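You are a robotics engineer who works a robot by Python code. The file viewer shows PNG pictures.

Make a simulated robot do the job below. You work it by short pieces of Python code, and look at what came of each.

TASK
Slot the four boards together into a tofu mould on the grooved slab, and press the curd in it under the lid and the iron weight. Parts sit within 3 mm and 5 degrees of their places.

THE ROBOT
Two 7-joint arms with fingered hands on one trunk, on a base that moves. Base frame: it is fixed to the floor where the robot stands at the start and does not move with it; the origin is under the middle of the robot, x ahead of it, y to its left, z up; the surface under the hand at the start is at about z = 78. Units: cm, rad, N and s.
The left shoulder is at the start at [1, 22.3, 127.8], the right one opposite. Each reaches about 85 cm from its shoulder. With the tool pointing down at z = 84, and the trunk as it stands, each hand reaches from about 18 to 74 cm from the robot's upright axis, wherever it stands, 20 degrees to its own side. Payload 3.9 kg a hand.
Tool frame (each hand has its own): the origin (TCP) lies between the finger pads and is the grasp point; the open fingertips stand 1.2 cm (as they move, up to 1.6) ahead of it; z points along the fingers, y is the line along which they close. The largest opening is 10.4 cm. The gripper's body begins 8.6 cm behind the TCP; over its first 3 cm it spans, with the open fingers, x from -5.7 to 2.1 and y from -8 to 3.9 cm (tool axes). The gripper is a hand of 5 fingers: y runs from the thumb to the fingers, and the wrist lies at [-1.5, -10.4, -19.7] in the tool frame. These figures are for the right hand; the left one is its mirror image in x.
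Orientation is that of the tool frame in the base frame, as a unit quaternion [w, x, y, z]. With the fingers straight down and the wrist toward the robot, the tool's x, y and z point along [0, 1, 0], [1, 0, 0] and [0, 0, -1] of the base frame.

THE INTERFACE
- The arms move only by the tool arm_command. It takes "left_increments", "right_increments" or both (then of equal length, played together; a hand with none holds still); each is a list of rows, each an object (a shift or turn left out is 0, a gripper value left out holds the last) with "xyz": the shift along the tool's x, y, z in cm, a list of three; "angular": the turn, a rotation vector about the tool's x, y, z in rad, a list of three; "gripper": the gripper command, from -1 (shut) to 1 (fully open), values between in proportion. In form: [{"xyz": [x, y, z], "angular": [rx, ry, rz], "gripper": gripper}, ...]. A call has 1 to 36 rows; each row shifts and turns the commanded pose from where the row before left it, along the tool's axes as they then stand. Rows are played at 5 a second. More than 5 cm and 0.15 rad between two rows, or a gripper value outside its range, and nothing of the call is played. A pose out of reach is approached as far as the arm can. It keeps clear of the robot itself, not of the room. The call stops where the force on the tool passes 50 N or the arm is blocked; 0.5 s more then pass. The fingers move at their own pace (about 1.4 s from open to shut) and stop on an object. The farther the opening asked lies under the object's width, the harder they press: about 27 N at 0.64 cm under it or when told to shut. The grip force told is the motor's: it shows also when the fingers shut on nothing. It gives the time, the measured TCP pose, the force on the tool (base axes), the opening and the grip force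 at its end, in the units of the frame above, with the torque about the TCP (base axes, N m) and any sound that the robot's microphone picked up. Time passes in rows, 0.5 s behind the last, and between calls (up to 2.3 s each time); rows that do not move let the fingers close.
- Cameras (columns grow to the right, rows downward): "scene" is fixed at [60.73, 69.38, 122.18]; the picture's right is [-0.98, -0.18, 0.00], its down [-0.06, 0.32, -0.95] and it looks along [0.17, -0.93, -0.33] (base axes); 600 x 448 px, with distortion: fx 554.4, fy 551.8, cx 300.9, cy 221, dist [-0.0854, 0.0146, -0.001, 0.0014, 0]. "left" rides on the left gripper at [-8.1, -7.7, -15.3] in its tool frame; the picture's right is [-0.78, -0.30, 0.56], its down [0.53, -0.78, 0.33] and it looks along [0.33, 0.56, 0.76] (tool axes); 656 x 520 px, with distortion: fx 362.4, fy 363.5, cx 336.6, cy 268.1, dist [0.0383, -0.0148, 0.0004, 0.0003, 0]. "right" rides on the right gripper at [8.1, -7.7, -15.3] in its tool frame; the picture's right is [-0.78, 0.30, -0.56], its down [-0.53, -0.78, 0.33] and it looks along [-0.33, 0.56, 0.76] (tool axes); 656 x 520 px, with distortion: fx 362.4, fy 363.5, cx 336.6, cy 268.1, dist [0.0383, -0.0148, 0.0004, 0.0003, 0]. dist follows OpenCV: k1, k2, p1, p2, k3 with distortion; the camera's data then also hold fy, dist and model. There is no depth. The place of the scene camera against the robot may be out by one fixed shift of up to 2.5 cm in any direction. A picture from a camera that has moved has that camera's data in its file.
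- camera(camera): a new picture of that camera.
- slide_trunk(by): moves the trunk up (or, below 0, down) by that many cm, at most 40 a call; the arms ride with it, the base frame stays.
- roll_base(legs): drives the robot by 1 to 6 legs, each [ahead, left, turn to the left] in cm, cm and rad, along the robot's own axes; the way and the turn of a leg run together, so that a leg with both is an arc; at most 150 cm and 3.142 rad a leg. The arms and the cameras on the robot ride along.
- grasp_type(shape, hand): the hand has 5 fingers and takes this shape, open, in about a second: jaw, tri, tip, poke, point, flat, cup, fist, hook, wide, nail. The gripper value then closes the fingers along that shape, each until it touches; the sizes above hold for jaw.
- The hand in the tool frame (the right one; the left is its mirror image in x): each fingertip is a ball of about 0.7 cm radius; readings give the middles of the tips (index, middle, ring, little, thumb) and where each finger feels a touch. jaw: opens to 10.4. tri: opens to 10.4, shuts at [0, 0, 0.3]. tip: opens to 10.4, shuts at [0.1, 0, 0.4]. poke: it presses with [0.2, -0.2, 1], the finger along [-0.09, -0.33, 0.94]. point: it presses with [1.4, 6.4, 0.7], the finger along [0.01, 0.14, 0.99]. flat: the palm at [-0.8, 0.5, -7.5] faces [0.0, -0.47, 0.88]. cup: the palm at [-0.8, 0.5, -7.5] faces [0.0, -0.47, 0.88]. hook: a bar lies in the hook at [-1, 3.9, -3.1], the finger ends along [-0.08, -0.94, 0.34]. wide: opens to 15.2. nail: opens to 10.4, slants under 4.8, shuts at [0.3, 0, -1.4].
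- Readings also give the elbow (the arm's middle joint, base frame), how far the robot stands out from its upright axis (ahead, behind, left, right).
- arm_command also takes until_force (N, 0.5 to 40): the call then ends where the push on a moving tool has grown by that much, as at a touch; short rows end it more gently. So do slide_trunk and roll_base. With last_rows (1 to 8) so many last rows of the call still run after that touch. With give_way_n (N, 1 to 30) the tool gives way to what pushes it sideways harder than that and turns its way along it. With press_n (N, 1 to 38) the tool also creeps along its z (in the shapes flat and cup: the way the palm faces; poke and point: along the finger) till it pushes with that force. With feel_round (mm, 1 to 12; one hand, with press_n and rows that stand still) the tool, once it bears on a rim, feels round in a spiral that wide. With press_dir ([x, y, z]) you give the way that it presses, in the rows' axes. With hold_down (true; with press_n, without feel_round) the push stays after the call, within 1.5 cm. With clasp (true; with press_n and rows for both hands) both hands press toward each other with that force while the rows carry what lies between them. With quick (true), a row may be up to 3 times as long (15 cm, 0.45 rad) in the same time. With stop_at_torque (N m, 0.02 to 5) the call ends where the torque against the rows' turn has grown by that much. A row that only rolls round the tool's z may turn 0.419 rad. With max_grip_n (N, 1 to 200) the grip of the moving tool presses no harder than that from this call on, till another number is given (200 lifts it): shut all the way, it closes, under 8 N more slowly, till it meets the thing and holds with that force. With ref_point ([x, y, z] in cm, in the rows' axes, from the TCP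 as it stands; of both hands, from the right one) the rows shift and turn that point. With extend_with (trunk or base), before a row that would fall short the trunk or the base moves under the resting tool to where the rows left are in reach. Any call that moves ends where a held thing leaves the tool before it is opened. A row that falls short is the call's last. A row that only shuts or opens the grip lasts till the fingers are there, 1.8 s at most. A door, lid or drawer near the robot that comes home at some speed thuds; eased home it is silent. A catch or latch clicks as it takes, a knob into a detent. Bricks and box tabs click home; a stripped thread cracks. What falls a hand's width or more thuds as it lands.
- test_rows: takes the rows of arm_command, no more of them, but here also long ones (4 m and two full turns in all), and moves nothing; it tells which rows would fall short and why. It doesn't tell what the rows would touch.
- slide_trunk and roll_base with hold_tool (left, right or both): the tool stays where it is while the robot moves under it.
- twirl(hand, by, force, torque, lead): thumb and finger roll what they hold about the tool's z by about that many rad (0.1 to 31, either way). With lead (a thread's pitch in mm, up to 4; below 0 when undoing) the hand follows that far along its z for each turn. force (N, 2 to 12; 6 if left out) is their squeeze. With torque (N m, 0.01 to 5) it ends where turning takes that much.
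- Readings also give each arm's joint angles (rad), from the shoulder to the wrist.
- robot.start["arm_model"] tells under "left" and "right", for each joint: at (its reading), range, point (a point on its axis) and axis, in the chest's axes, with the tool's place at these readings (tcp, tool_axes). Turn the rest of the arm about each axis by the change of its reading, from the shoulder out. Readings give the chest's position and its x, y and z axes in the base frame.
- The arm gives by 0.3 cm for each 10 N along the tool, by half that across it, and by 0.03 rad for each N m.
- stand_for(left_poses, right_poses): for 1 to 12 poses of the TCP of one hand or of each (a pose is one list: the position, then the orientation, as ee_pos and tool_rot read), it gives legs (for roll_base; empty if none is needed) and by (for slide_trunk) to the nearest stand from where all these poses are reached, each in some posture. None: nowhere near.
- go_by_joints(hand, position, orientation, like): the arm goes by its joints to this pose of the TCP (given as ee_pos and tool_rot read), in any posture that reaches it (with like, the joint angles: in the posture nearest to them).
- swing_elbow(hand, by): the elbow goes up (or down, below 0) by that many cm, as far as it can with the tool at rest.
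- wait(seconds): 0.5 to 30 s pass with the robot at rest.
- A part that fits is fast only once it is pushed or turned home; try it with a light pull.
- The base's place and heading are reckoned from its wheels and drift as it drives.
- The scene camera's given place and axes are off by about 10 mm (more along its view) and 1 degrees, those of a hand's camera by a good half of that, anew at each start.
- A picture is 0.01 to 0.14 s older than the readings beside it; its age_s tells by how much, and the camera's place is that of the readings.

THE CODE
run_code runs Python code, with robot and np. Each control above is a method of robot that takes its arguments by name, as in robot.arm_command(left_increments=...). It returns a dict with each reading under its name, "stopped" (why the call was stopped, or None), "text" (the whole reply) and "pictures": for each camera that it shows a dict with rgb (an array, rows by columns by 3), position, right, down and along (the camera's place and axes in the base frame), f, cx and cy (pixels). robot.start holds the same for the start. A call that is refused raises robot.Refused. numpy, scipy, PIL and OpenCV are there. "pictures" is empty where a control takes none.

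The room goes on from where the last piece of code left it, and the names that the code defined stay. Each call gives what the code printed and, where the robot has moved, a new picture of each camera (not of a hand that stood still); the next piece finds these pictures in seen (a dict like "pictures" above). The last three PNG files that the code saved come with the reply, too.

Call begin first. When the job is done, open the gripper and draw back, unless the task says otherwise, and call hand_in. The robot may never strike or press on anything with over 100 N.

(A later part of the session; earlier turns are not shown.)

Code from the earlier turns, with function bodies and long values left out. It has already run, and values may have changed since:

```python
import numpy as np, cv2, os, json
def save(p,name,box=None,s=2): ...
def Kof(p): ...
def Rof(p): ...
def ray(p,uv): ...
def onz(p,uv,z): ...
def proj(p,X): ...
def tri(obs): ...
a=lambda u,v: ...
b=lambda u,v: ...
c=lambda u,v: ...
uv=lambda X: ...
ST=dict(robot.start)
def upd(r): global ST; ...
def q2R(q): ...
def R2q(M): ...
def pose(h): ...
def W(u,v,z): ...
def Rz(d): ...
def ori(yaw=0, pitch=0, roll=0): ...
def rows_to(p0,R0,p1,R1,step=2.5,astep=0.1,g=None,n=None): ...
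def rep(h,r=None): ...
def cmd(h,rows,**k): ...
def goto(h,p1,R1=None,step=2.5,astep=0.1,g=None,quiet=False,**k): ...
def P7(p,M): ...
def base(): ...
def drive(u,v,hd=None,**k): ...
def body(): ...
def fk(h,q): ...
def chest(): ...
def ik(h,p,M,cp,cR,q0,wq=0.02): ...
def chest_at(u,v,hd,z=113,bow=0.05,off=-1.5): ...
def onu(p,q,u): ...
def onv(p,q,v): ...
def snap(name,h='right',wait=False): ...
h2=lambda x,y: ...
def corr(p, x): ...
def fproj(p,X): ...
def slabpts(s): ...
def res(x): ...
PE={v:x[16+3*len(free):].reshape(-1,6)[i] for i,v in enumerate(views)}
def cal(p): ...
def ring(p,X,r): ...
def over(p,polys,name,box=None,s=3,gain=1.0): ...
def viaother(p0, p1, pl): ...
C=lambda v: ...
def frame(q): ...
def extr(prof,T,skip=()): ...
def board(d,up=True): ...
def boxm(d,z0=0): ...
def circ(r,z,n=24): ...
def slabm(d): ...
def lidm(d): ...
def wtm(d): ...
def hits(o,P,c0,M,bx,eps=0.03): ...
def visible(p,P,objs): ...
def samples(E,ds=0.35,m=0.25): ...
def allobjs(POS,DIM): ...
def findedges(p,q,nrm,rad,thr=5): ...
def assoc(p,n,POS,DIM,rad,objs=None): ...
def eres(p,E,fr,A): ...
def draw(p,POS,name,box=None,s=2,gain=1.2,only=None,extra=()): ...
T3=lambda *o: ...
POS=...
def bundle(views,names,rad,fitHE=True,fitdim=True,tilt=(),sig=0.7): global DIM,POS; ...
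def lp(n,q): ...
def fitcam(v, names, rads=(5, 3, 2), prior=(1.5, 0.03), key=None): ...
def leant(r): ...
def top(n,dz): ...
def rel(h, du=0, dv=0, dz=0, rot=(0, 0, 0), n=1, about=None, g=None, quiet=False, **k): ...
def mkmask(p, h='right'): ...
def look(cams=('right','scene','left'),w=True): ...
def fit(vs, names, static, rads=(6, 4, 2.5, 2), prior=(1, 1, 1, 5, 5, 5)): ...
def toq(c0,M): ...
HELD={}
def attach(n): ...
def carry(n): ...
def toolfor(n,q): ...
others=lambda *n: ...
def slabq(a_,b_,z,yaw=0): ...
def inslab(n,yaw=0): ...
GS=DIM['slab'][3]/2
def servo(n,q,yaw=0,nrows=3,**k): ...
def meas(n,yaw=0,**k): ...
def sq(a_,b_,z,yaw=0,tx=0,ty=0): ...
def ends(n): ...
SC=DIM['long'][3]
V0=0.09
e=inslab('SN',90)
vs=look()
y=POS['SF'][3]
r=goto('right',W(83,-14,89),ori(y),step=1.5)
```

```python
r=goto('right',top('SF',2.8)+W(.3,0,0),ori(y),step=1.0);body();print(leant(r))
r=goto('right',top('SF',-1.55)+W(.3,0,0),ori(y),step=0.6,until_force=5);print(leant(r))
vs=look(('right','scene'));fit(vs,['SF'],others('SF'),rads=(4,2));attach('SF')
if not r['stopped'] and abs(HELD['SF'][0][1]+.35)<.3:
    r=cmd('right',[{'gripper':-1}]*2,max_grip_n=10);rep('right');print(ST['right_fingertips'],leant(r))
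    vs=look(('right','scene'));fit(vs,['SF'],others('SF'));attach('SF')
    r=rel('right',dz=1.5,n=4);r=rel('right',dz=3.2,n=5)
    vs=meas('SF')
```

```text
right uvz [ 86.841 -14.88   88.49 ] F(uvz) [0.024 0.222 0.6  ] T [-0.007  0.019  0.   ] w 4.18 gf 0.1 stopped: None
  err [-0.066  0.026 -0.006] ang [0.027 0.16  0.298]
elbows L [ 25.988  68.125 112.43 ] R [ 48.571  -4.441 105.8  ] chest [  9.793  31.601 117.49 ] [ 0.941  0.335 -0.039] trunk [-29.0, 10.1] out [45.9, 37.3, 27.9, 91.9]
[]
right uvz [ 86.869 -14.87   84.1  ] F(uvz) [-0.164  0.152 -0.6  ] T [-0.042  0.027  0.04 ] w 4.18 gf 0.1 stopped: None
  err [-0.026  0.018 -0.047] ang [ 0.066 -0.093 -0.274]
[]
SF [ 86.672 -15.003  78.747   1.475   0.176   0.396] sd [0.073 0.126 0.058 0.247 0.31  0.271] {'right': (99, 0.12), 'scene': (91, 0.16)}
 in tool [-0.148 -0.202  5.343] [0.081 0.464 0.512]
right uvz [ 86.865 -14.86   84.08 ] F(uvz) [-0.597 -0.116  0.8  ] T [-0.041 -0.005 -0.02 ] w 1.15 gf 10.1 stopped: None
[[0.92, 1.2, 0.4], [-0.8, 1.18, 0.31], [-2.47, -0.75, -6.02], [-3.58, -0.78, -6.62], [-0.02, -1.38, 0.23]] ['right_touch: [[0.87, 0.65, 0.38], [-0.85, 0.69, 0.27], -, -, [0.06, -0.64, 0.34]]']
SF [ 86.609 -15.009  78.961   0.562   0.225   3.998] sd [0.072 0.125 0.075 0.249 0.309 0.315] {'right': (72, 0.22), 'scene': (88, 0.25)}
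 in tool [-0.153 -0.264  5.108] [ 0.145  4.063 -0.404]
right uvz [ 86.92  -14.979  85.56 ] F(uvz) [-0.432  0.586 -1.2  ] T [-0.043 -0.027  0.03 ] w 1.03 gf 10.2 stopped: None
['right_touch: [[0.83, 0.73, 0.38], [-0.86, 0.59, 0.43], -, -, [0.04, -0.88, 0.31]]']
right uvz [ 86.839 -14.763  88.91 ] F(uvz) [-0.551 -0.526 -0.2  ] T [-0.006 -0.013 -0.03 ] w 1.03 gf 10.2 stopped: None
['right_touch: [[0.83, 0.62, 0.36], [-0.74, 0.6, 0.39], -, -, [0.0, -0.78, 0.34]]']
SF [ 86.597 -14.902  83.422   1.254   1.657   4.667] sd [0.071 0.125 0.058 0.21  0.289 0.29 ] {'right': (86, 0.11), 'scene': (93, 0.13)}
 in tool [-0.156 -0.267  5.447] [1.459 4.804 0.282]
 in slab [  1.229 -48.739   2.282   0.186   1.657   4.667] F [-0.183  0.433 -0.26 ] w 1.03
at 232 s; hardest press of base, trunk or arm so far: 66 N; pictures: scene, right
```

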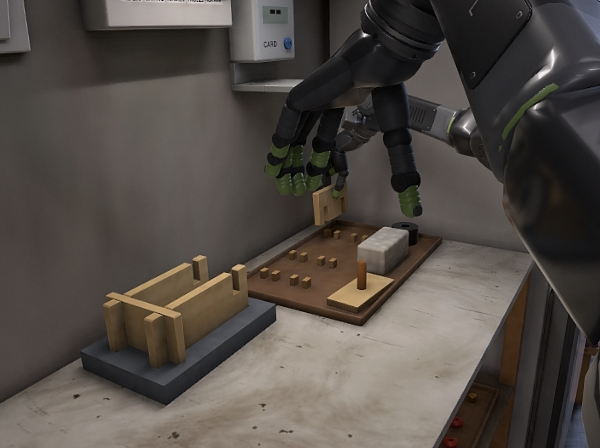

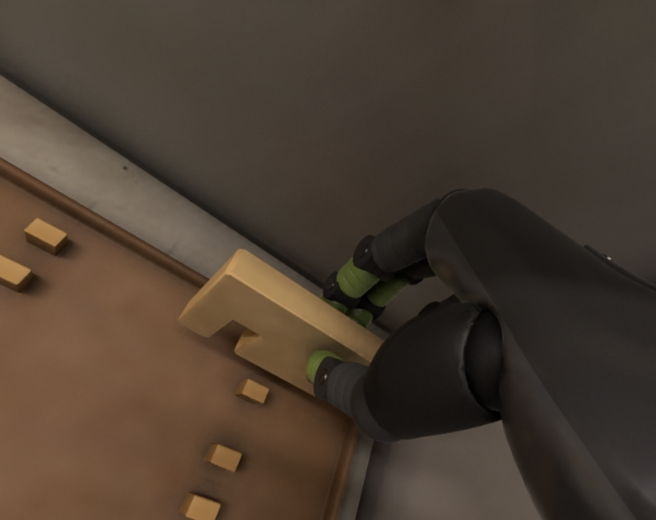

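```python
r=goto('right',W(80,-11,89.3),None,step=1.2);body()
r=goto('right',W(78.5,8,89.5),None,step=1.4);body()
r=goto('right',W(77,12,95.5),None,step=1.2)
r=goto('right',W(79,29,95.5),ori(25),step=1.4,astep=.06);body()
r=goto('right',W(82,31,95.5),ori(91),step=1.2,astep=.07);body();print(ST['right_joint angles'],leant(r))
vs=meas('SF',90)
if not r['stopped']:
    tp,tR=toolfor('SF',sq(0,-SC+V0,8.0,90));print('wrist',uv(tp+tR@[-1.5,-10.4,-19.7]));r=goto('right',tp,tR,step=.6);body()
    vs=meas('SF',90);draw(C(vs[0]),POS,'a.png');draw(C(vs[1]),POS,'b.png',(60,180,330,420),4)
```

```text
right uvz [ 80.085 -11.032  89.29 ] F(uvz) [-0.667  0.071 -1.5  ] T [0.009 0.004 0.01 ] w 1.04 gf 10.1 stopped: None
  err [ 0.085 -0.032 -0.01 ] ang [0. 0. 0.]
elbows L [ 26.068  68.54  112.22 ] R [41.314 -5.991 99.49 ] chest [  9.749  31.606 117.44 ] [ 0.941  0.335 -0.039] trunk [-29.0, 10.1] out [45.9, 37.4, 27.9, 84.5]
right uvz [78.452  7.841 89.35 ] F(uvz) [ 0.07  -0.187 -0.5  ] T [-0.015 -0.016 -0.01 ] w 1.04 gf 10.3 stopped: None
  err [-0.048 -0.159 -0.15 ] ang [-0.16   0.027 -0.   ]
elbows L [ 26.138  68.096 112.12 ] R [41.93  -2.526 96.   ] chest [  9.677  31.654 117.6  ] [ 0.941  0.335 -0.039] trunk [-29.0, 10.1] out [45.9, 37.4, 28.0, 69.0]
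right uvz [76.936 12.068 95.61 ] F(uvz) [ 0.293  0.643 -1.1  ] T [-0.025 -0.02  -0.01 ] w 0.88 gf 10.0 stopped: None
  err [-0.064  0.068  0.11 ] ang [0. 0. 0.]
right uvz [79.142 29.067 95.5  ] F(uvz) [-0.632 -0.023  0.5  ] T [-0.019 -0.007  0.   ] w 0.9 gf 10.1 stopped: None
  err [0.142 0.067 0.   ] ang [-0.078 -0.084  0.12 ]
elbows L [ 26.138  68.096 112.12 ] R [51.657  4.752 99.69 ] chest [  9.897  31.81  117.57 ] [ 0.941  0.335 -0.04 ] trunk [-29.0, 10.1] out [54.4, 37.3, 28.0, 55.2]
right uvz [81.913 30.85  95.21 ] F(uvz) [ 0.492  0.397 -0.3  ] T [ 0.026 -0.012  0.01 ] w 0.95 gf 10.1 stopped: None
  err [-0.087 -0.15  -0.29 ] ang [ 0.265  0.187 -0.197]
elbows L [ 26.138  68.096 112.12 ] R [ 56.852  10.473 105.13 ] chest [  9.947  31.818 117.57 ] [ 0.941  0.335 -0.041] trunk [-29.0, 10.1] out [59.1, 37.3, 28.0, 62.2]
[0.923, 0.846, -0.173, 1.056, 1.304, -1.669, -1.03] ['right_touch: [[0.92, 0.54, 0.45], [-0.88, 0.57, 0.27], -, -, [0.02, -0.79, 0.3]]']
SF [82.183 30.809 89.959 90.844 -0.193  0.759] sd [0.014 0.011 0.018 0.104 0.152 0.119] {'right': (85, 0.29), 'scene': (131, 0.15), 'left': (105, 0.29)}
 in tool [-0.141 -0.106  5.341] [-0.437  0.833 -0.206]
 in slab [-2.331 -2.953  8.817 -0.224 -0.193  0.759] F [-0.317 -0.236 -0.25 ] w 0.95
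wrist [ 86.376  16.087 114.019]
right uvz [84.448 26.727 94.58 ] F(uvz) [ 0.246  0.199 -1.1  ] T [-0.013  0.006  0.01 ] w 0.95 gf 9.9 stopped: None
  err [-0.042 -0.006  0.095] ang [-0.177  0.202 -0.111]
elbows L [ 26.138  68.096 112.12 ] R [ 57.592  10.579 106.84 ] chest [  9.954  31.8   117.57 ] [ 0.941  0.335 -0.041] trunk [-29.0, 10.1] out [58.3, 37.3, 28.0, 67.6]
SF [84.594 26.632 89.179 91.534  0.551  0.239] sd [0.013 0.012 0.02  0.107 0.164 0.12 ] {'right': (88, 0.23), 'scene': (138, 0.22), 'left': (110, 0.23)}
 in tool [-0.207 -0.183  5.388] [-0.014  0.843  0.256]
 in slab [ 0.001 -7.175  8.037  0.466  0.551  0.239] F [-0.596  0.108 -0.5  ] w 0.95
at 251 s; hardest press of base, trunk or arm so far: 66 N; pictures: scene, right, a.png, b.png
```

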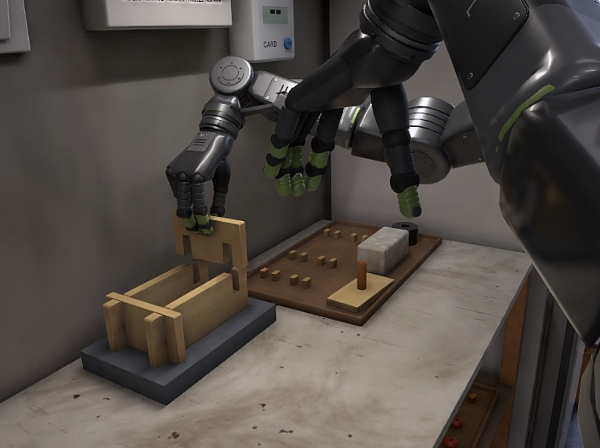

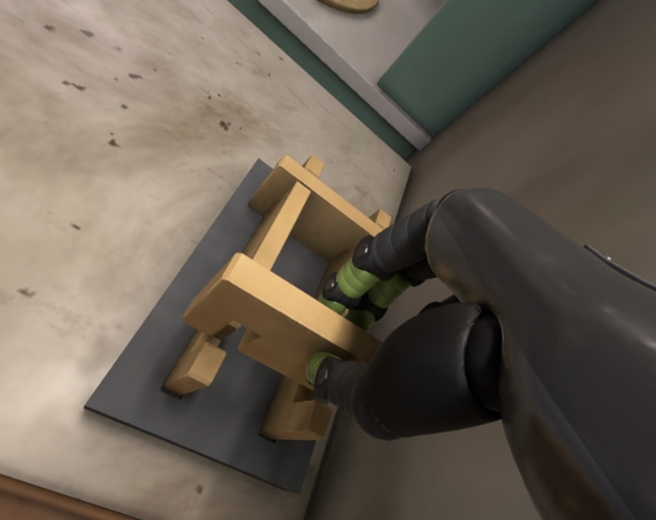

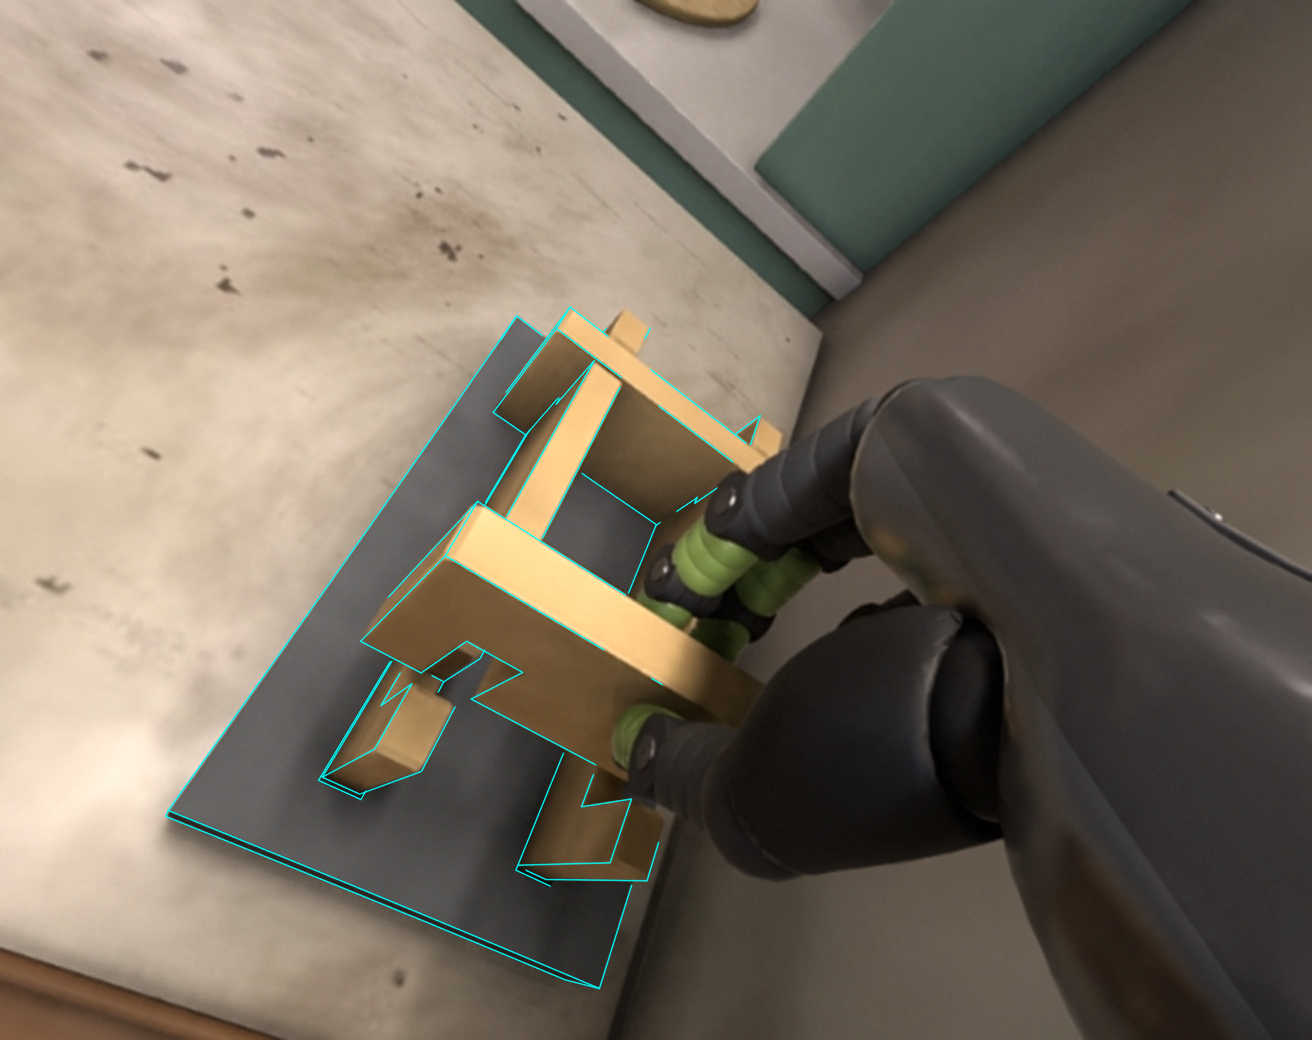

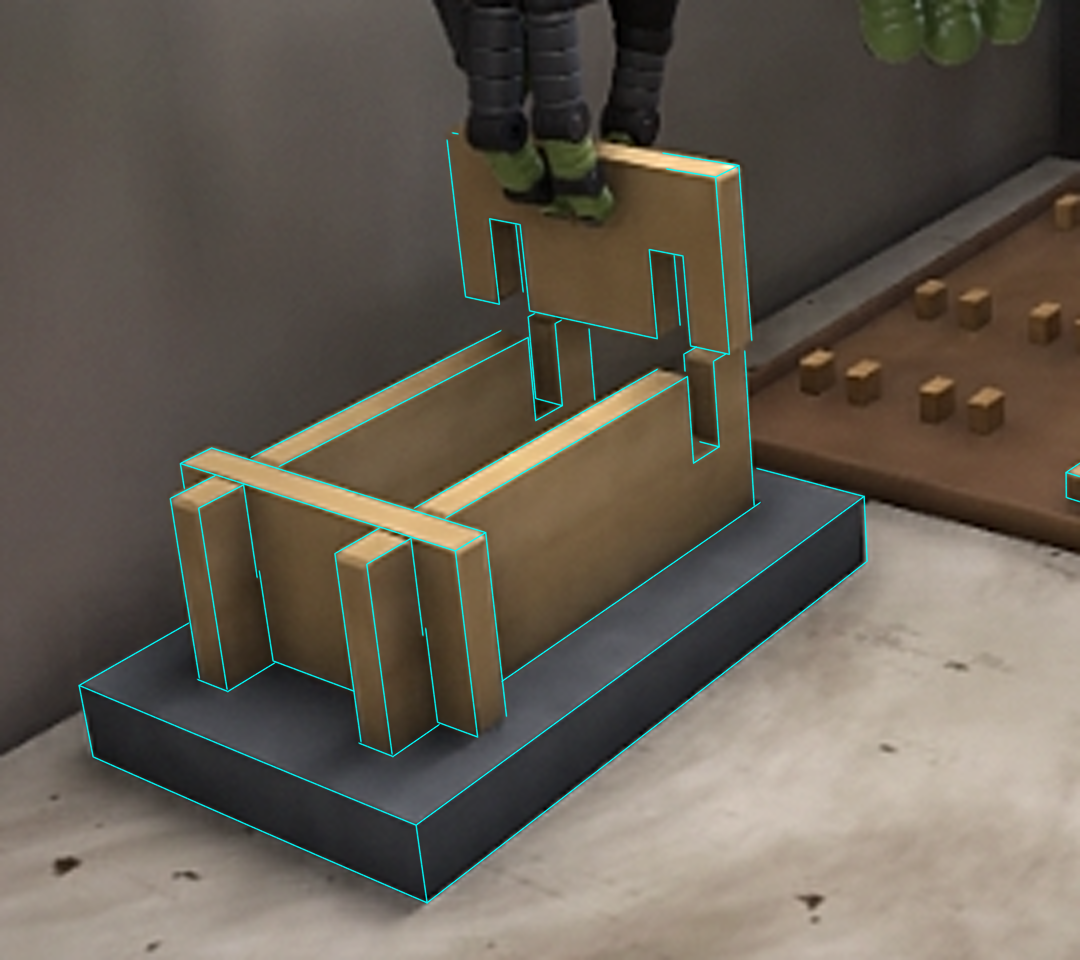

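```python
VT=-SC+V0
vs=servo('SF',sq(0.0,VT,7.3,90),90)
vs=servo('SF',sq(0.0,VT,6.4,90),90,until_force=3)
e=inslab('SF',90)
if abs(e[0])<.15 and abs(e[1]-VT)<.15:
    vs=servo('SF',sq(0.0,VT,4.2,90),90,until_force=3)
    vs=servo('SF',sq(0.0,VT,3.75,90),90,until_force=3)
    vs=servo('SF',sq(0.0,VT,2.4,90),90,until_force=3)
    if inslab('SF',90)[2]<2.8:
        r=rel('right',dz=-2.8,n=14,until_force=4);vs=meas('SF',90)
draw(C(vs[1]),POS,'b.png',(60,180,330,420),4)
```

```text
right uvz [84.302 26.747 93.75 ] F(uvz) [-0.082 -0.351  0.   ] T [-0.009 -0.004 -0.03 ] w 0.95 gf 9.4 stopped: None
SF [84.598 26.747 88.438 91.071 -0.169 -0.171] sd [0.013 0.011 0.019 0.109 0.163 0.118] {'right': (88, 0.22), 'scene': (135, 0.19), 'left': (101, 0.2)}
 in tool [-0.283 -0.075  5.321] [-0.229  0.864  0.383]
 in slab [ 0.008 -7.059  7.296  0.003 -0.169 -0.171] F [-0.055  0.033 -0.51 ] tips [[0.89, 1.09, 0.4], [-0.94, 1.14, 0.32]] [-0.08, -1.34, 0.31]
right uvz [84.291 26.86  92.85 ] F(uvz) [-0.667  0.071 -0.3  ] T [0.019 0.007 0.04 ] w 0.95 gf 10.5 stopped: None
SF [84.546 26.667 87.505 90.827  0.134  0.438] sd [0.013 0.011 0.02  0.108 0.171 0.117] {'right': (90, 0.22), 'scene': (133, 0.24), 'left': (102, 0.22)}
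 in tool [-0.214 -0.249  5.344] [0.468 1.194 0.025]
 in slab [-0.047 -7.139  6.363 -0.241  0.134  0.438] F [ 0.05   0.094 -0.48 ] tips [[0.89, 1.09, 0.4], [-0.91, 1.03, 0.35]] [-0.08, -1.34, 0.31]
right uvz [84.33  26.757 90.87 ] F(uvz) [0.621 0.339 0.7  ] T [ 0.013 -0.006 -0.03 ] w 0.93 gf 9.8 stopped: None
SF [84.493 26.737 85.329 91.325  0.288 -0.156] sd [0.013 0.012 0.023 0.116 0.178 0.134] {'right': (85, 0.26), 'scene': (107, 0.26), 'left': (95, 0.27)}
 in tool [-0.164 -0.17   5.548] [0.266 1.351 0.048]
 in slab [-0.099 -7.068  4.187  0.257  0.288 -0.156] F [ 0.185  0.475 -0.39 ] tips [[0.89, 1.09, 0.4], [-0.91, 1.03, 0.35]] [-0.08, -1.34, 0.31]
right uvz [84.389 26.769 90.29 ] F(uvz) [ 0.691  0.151 -1.   ] T [-0.02   0.025  0.   ] w 0.93 gf 9.9 stopped: None
SF [84.618 26.65  84.922 90.82   0.09   0.278] sd [0.014 0.012 0.024 0.115 0.187 0.133] {'right': (82, 0.32), 'scene': (101, 0.24), 'left': (96, 0.26)}
 in tool [-0.201 -0.247  5.365] [0.272 1.24  0.017]
 in slab [ 0.025 -7.157  3.78  -0.248  0.09   0.278] F [-0.242 -0.037 -0.59 ] tips [[0.89, 1.09, 0.4], [-0.91, 1.03, 0.35]] [-0.08, -1.34, 0.31]
right uvz [84.405 26.785 88.91 ] F(uvz) [ 0.165  0.702 -0.1  ] T [-0.004  0.009 -0.01 ] w 0.93 gf 10.3 stopped: None
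SF [84.602 26.769 83.553 91.301 -0.072  0.046] sd [0.014 0.013 0.026 0.12  0.194 0.14 ] {'right': (75, 0.3), 'scene': (77, 0.18), 'left': (83, 0.17)}
 in tool [-0.134 -0.153  5.376] [ 0.528  1.309 -0.085]
 in slab [ 0.011 -7.038  2.411  0.233 -0.072  0.046] F [ 0.166  0.212 -0.74 ] tips [[0.89, 1.09, 0.4], [-0.91, 1.03, 0.35]] [-0.08, -1.34, 0.31]
right uvz [84.404 26.817 86.61 ] F(uvz) [-0.282 -0.959  0.1  ] T [0.049 0.04  0.03 ] w 0.94 gf 10.1 stopped: stopped in row 14 (right hand): the force on the tool changed by as much as was asked; the commanded pose now lies on the row's line, as far along as the tool got
['right_touch: [[0.86, 0.61, 0.46], [-0.9, 0.61, 0.34], -, -, [-0.02, -0.81, 0.25]]']
SF [84.593 26.801 81.207 91.402  0.299  0.043] sd [0.015 0.016 0.026 0.138 0.205 0.159] {'right': (69, 0.33), 'scene': (68, 0.19), 'left': (71, 0.22)}
 in tool [-0.152 -0.13   5.394] [1.032 1.213 0.125]
 in slab [ 0.002 -7.006  0.065  0.334  0.299  0.043] F [-0.193 -0.627  0.83 ] w 0.93
at 262 s; hardest press of base, trunk or arm so far: 66 N; pictures: scene, right, b.png
```

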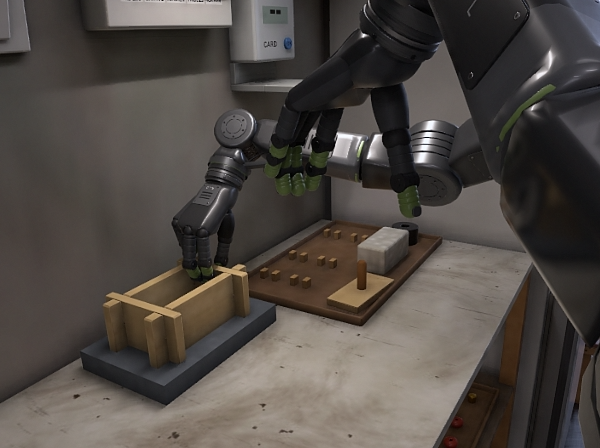

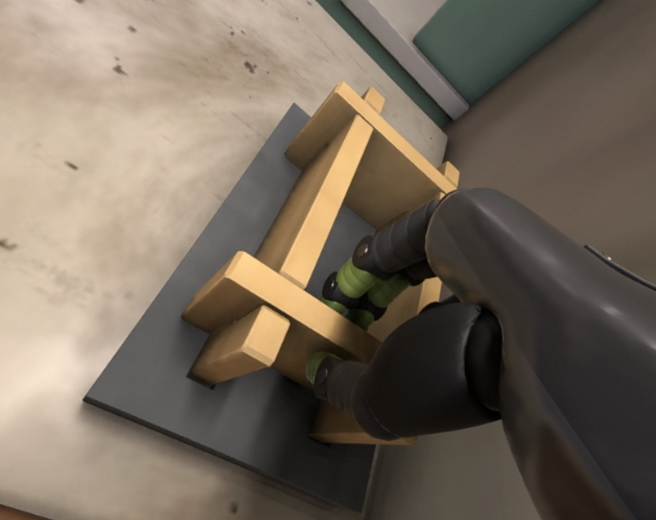

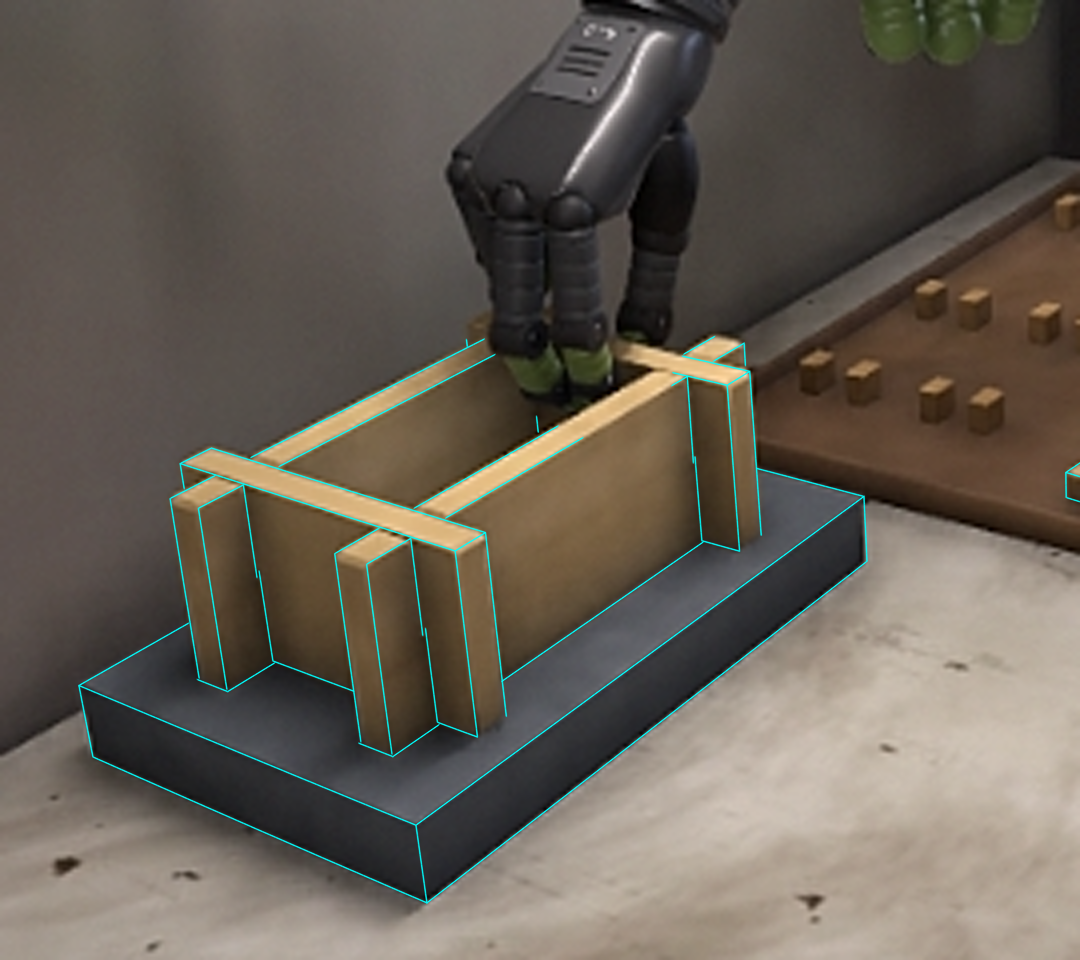

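```python
r=rel('right',dv=-.06,n=2)
r=cmd('right',[{'gripper':-.6},{'gripper':-.6},{'gripper':-.4},{'gripper':-.2},{'gripper':-.2}]);rep('right');print(leant(r))
r=rel('right',dz=6,n=8)
r=goto('right',W(80,27,94),ori(40),step=1.5,astep=.1);body()
BD=['LN','LF','SN','SF']
vs=look();fit(vs,BD,others(*BD),rads=(3,2))
for n in BD:print(n,inslab(n,90*(n[0]=='S')))
draw(C(vs[0]),POS,'a.png')
```

```text
right uvz [84.363 26.812 86.6  ] F(uvz) [1.405 0.525 0.2  ] T [ 0.007 -0.019  0.01 ] w 0.93 gf 10.4 stopped: None
['right_touch: [[0.93, 0.69, 0.38], [-0.88, 0.52, 0.32], -, -, [-0.03, -0.79, 0.35]]']
right uvz [84.46  26.667 86.62 ] F(uvz) [0.187 0.07  0.7  ] T [0.041 0.005 0.   ] w 4.04 gf 0.1 stopped: None
[]
right uvz [84.449 26.866 92.48 ] F(uvz) [-0.165 -0.702  0.4  ] T [ 0.004 -0.009 -0.01 ] w 4.04 gf 0.0 stopped: None
right uvz [79.841 26.884 93.97 ] F(uvz) [ 0.011 -0.316 -0.5  ] T [-0.019 -0.007 -0.01 ] w 4.04 gf 0.1 stopped: None
  err [-0.159 -0.116 -0.03 ] ang [ 0.319  0.055 -0.535]
elbows L [ 26.138  68.096 112.12 ] R [ 51.188   2.494 100.66 ] chest [  9.866  31.778 117.57 ] [ 0.941  0.335 -0.04 ] trunk [-29.0, 10.2] out [55.2, 37.3, 28.0, 57.0]
LN [80.686 33.813 80.486  1.183  0.259 -0.677] sd [0.038 0.016 0.021 0.096 0.136 0.34 ] {'right': (122, 0.11), 'scene': (127, 0.1), 'left': (144, 0.17)}
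LF [88.509 33.972 80.491  1.411  0.281 -0.918] sd [0.052 0.018 0.023 0.163 0.154 0.442] {'right': (90, 0.09), 'scene': (127, 0.06), 'left': (125, 0.15)}
SN [84.304 41.139 81.287 91.301  0.116 -0.101] sd [0.016 0.019 0.015 0.087 0.151 0.173] {'right': (129, 0.26), 'scene': (140, 0.18), 'left': (147, 0.22)}
SF [84.603 26.761 81.249 91.248 -0.426  0.181] sd [0.034 0.016 0.022 0.086 0.222 0.139] {'right': (116, 0.15), 'scene': (123, 0.14), 'left': (101, 0.15)}
LN [-3.774  0.078 -0.656  0.115  0.259 -0.677]
LF [ 4.051  0.09  -0.652  0.342  0.281 -0.918]
SN [-0.02   7.335  0.144  0.233  0.116 -0.101]
SF [ 0.012 -7.046  0.107  0.18  -0.426  0.181]
at 270 s; hardest press of base, trunk or arm so far: 66 N; pictures: scene, right, a.png
```

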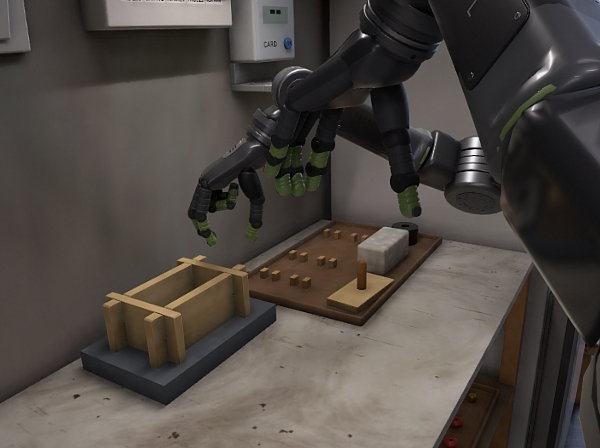

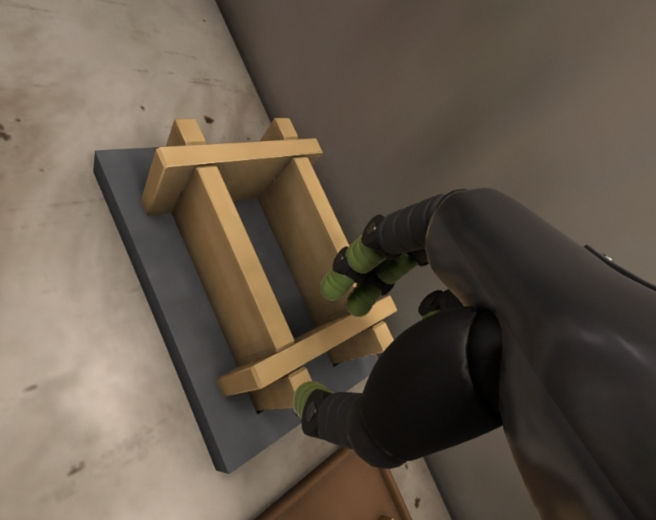

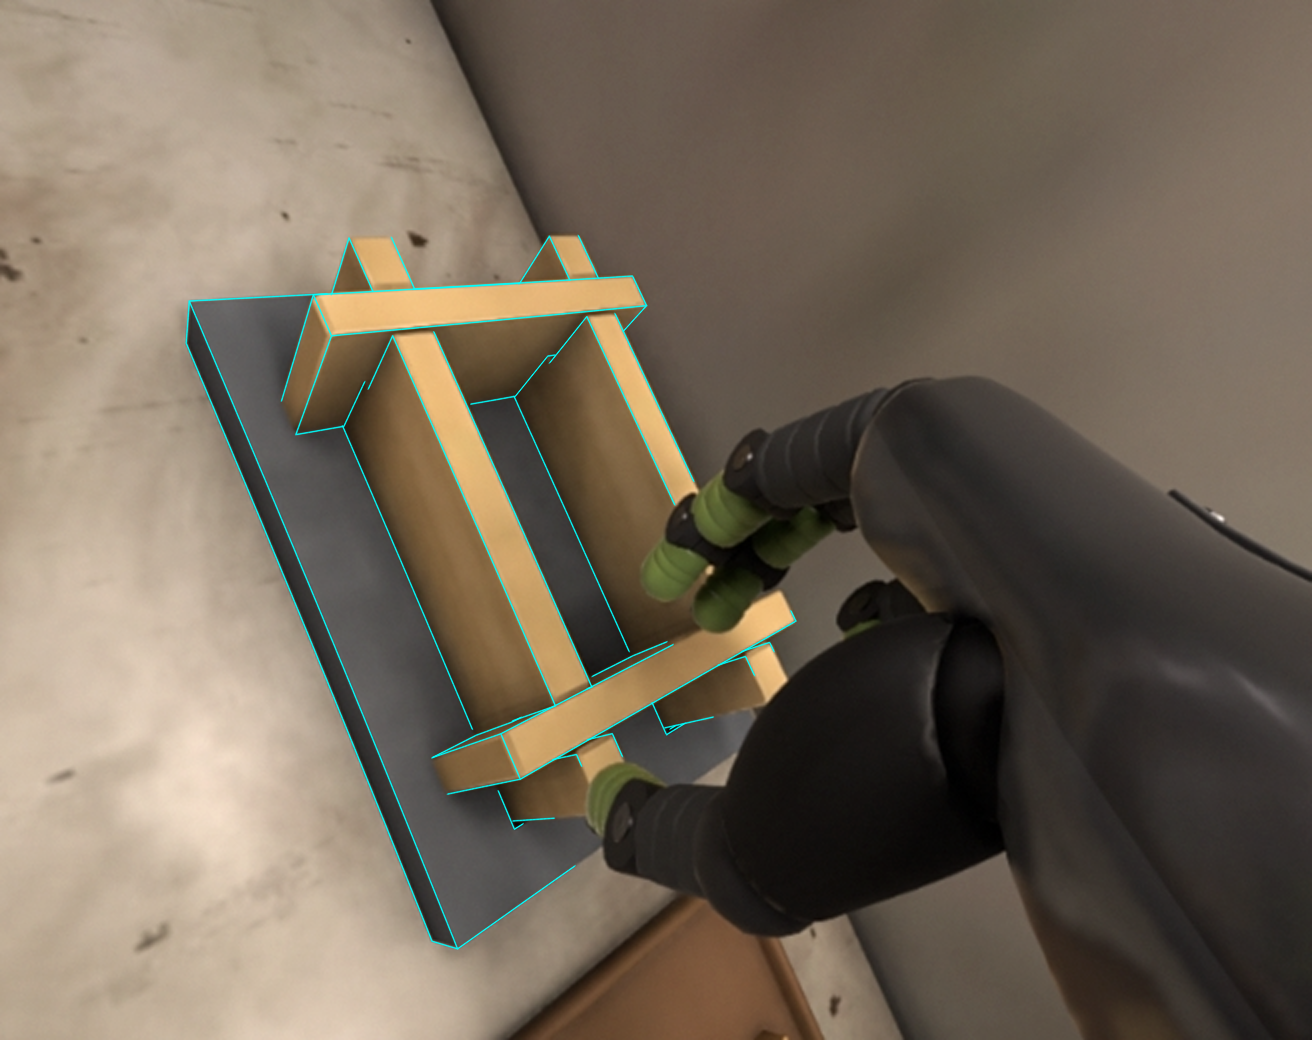

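```python
POS['LN']=sq(-GS+.02,.085,-.655);POS['LF']=sq(GS+.02,.09,-.655)
y=POS['curd'][3]
r=goto('right',W(73,10,93),ori(y),step=2,astep=.1,g=0.55);body()
r=goto('right',top('curd',3)+W(0.1,0,0),ori(y),step=1.5);body();print(leant(r),ST['right_fingertips'])
vs=look(('right','scene'));fit(vs,['curd'],others('curd'),rads=(4,2),prior=(1,1,.1,5,.1,.1));attach('curd');draw(C(vs[0]),POS,'a.png');print(PE[vs[0]])
```

```text
right uvz [73.233  9.893 93.15 ] F(uvz) [ 0.011 -0.316  0.3  ] T [ 0.006  0.013 -0.03 ] w 8.22 gf 0.0 stopped: None
  err [ 0.233 -0.107  0.15 ] ang [-0.131  0.188  0.145]
elbows L [ 26.138  68.096 112.12 ] R [40.484 -4.027 96.51 ] chest [  9.827  31.71  117.51 ] [ 0.941  0.335 -0.039] trunk [-29.0, 10.2] out [45.9, 37.4, 28.0, 64.0]
right uvz [71.18  -6.974 93.97 ] F(uvz) [ 0.351 -0.082 -0.6  ] T [ 0.011 -0.028  0.   ] w 8.22 gf 0.1 stopped: None
  err [ 0.026  0.214 -0.071] ang [-0.16   0.029  0.21 ]
elbows L [ 26.077  68.458 111.93 ] R [35.802 -6.696 96.71 ] chest [  9.795  31.655 117.51 ] [ 0.941  0.335 -0.039] trunk [-29.0, 10.2] out [45.9, 37.4, 28.0, 75.7]
[] [[0.91, 4.79, 0.42], [-0.87, 4.69, 0.37], [-2.52, -0.71, -5.54], [-3.52, -0.81, -6.19], [0.0, -4.97, 0.29]]
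curd [71.082 -7.184 78.957  0.213 -0.074 -0.086] sd [0.019 0.016 0.027 0.121 0.089 0.089] {'right': (135, 0.12), 'scene': (165, 0.41)}
 in tool [-0.167 -0.107 15.023] [ 0.086 -0.057 -0.243]
[ 0.014 -0.12   0.157 -0.002 -0.    -0.003]
at 277 s; hardest press of base, trunk or arm so far: 66 N; pictures: scene, right, a.png
```

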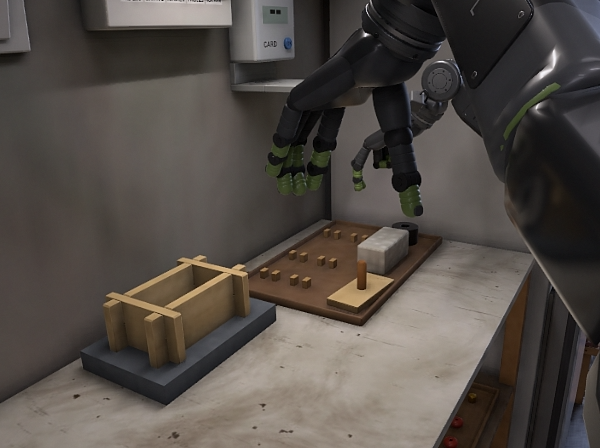

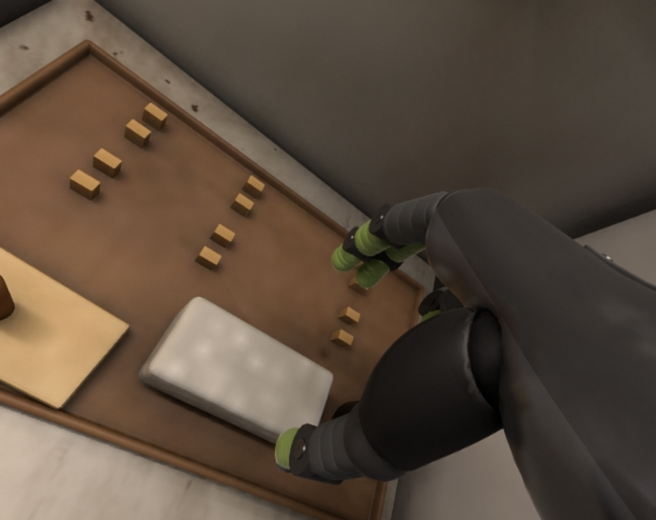

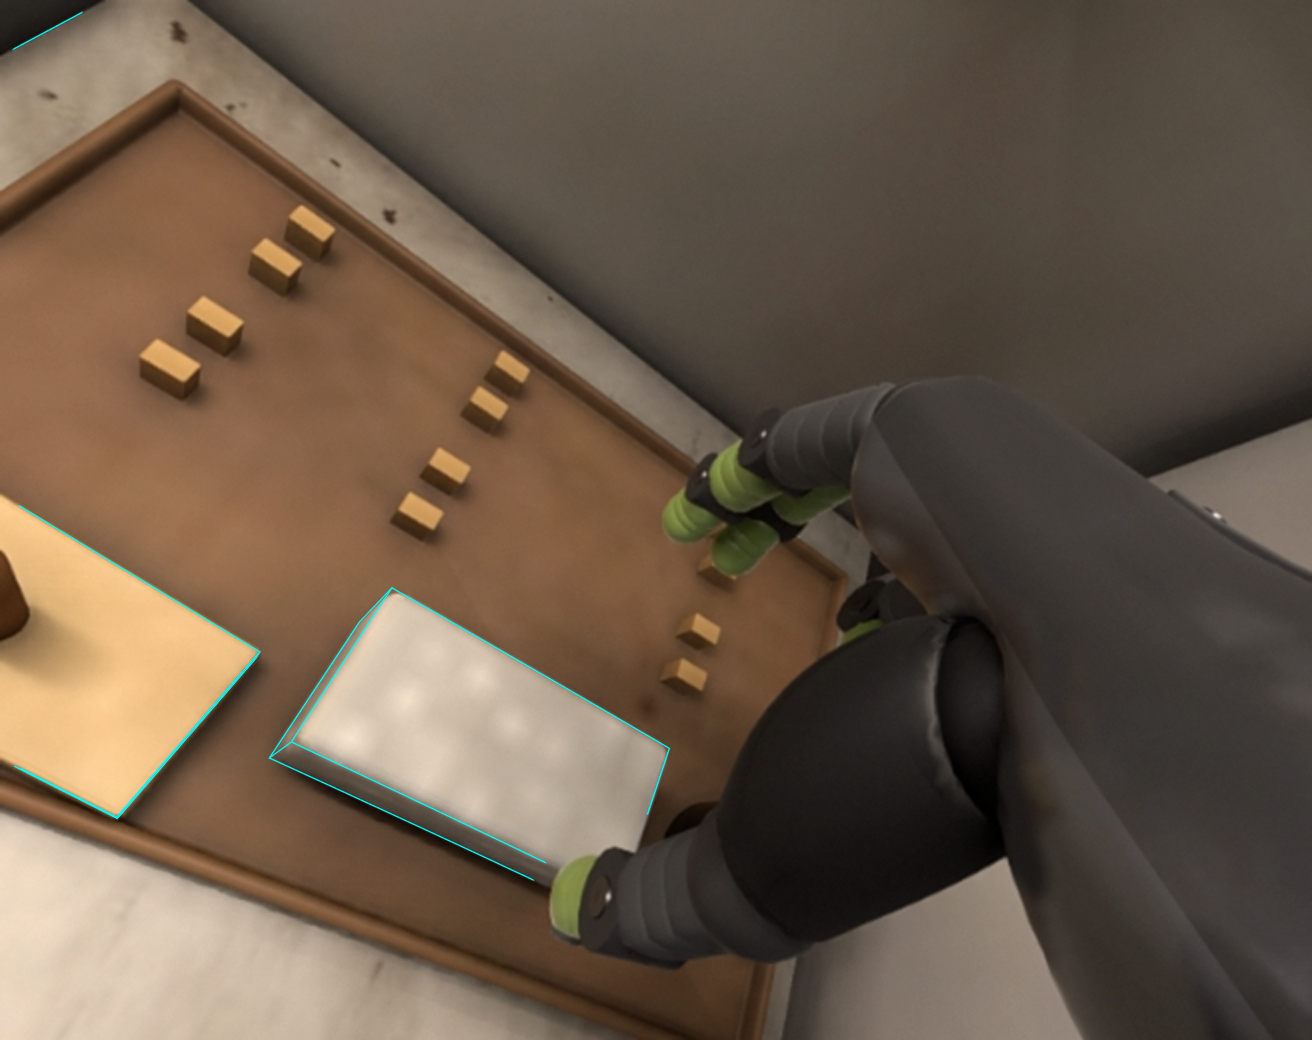

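```python
c0,_=frame(POS['curd']);y=POS['curd'][3]
r=goto('right',np.r_[c0[:2],86.5]+W(.15,0,0),ori(y),step=1.2);body()
r=goto('right',np.r_[c0[:2],83.2]+W(.15,0,0),ori(y),step=.5,until_force=3);print(leant(r))
vs=look(('right','scene'));fit(vs,['curd'],others('curd'),rads=(4,2),prior=(1,1,.1,5,.1,.1));attach('curd');print(ST['right_fingertips'])
```

```text
right uvz [71.299 -7.207 86.49 ] F(uvz) [-0.41  -0.046  0.1  ] T [ 0.037  0.014 -0.01 ] w 8.22 gf 0.1 stopped: None
  err [ 0.067 -0.023 -0.01 ] ang [ 0.225 -0.123 -0.076]
elbows L [ 25.737  68.309 111.88 ] R [33.156 -5.016 94.37 ] chest [  9.736  31.782 117.38 ] [ 0.941  0.335 -0.039] trunk [-29.0, 10.2] out [45.8, 37.4, 28.0, 76.0]
right uvz [71.181 -7.262 83.23 ] F(uvz) [0.117 0.257 0.6  ] T [-0.012 -0.026 -0.03 ] w 8.22 gf 0.1 stopped: None
  err [-0.051 -0.078  0.03 ] ang [ 0.131 -0.188 -0.076]
[]
curd [71.065 -7.163 78.984  0.014 -0.124 -0.161] sd [0.018 0.012 0.026 0.14  0.086 0.091] {'right': (102, 0.17), 'scene': (111, 0.51)}
 in tool [ 0.069 -0.109  4.246] [-0.312 -0.03  -0.122]
[[0.91, 4.79, 0.42], [-0.87, 4.69, 0.37], [-2.52, -0.71, -5.54], [-3.52, -0.81, -6.19], [0.0, -4.97, 0.29]]
at 281 s; hardest press of base, trunk or arm so far: 66 N; pictures: scene, right
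```

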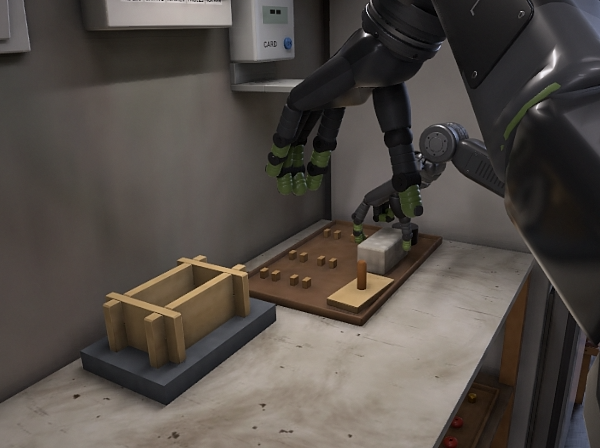

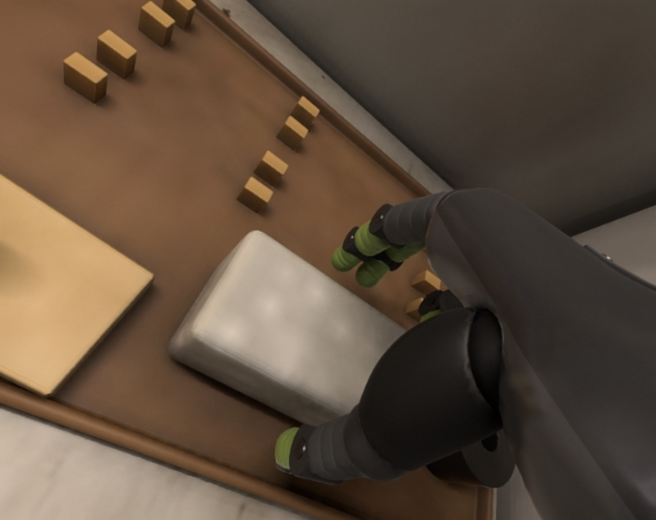

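```python
r=cmd('right',[{'gripper':-1}]*3,max_grip_n=6);rep('right');print(ST['right_fingertips'],leant(r))
vs=look(('right','scene'));fit(vs,['curd'],others('curd'),rads=(4,2));attach('curd');rep('right')
if ST['right_grip_force']>4:
    r=rel('right',dz=1.0,n=5)
    carry('curd');vs=look(('right','scene'));fit(vs,['curd'],others('curd'));attach('curd');print(ST['right_mean force'],ST['right_fingertips'])
    draw(C(vs[0]),POS,'a.png')
```

```text
right uvz [71.177 -7.252 83.19 ] F(uvz) [-0.222  0.024  0.1  ] T [ 0.02  -0.025 -0.02 ] w 5.16 gf 6.6 stopped: None
[[0.91, 3.05, 0.47], [-0.92, 3.11, 0.37], [-2.49, -0.65, -6.03], [-3.54, -0.81, -6.64], [-0.03, -3.68, 0.3]] ['right_touch: [[0.94, 2.71, 0.35], [-0.9, 2.64, 0.39], -, -, [0.02, -3.12, 0.27]]']
curd [71.082 -7.221 79.007  0.119 -0.322 -0.684] sd [0.022 0.015 0.033 0.158 0.189 0.24 ] {'right': (84, 0.15), 'scene': (95, 0.43)}
 in tool [ 0.018 -0.105  4.193] [-0.51  -0.553 -0.016]
right uvz [71.177 -7.252 83.2  ] F(uvz) [ 0.399  1.217 -0.5  ] T [ 0.014 -0.037 -0.02 ] w 5.16 gf 6.7 stopped: None
right uvz [71.215 -7.153 84.14 ] F(uvz) [ 0.047  0.445 -4.5  ] T [-0.007  0.019 -0.02 ] w 5.17 gf 6.2 stopped: None
['right_touch: [[0.84, 2.55, 0.39], [-0.94, 2.64, 0.45], -, -, [0.04, -3.17, 0.23]]']
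curd [71.019 -7.093 80.039 -0.109  0.332 -0.907] sd [0.026 0.015 0.035 0.181 0.209 0.231] {'right': (85, 0.12), 'scene': (101, 0.35)}
 in tool [ 0.047 -0.206  4.141] [ 0.141 -0.777 -0.245]
[-0.46, -0.08, -3.63] [[0.91, 3.05, 0.47], [-0.92, 3.11, 0.37], [-2.46, -0.36, -6.69], [-3.73, -0.67, -7.02], [-0.03, -3.68, 0.3]]
at 286 s; hardest press of base, trunk or arm so far: 66 N; pictures: scene, right, a.png
```

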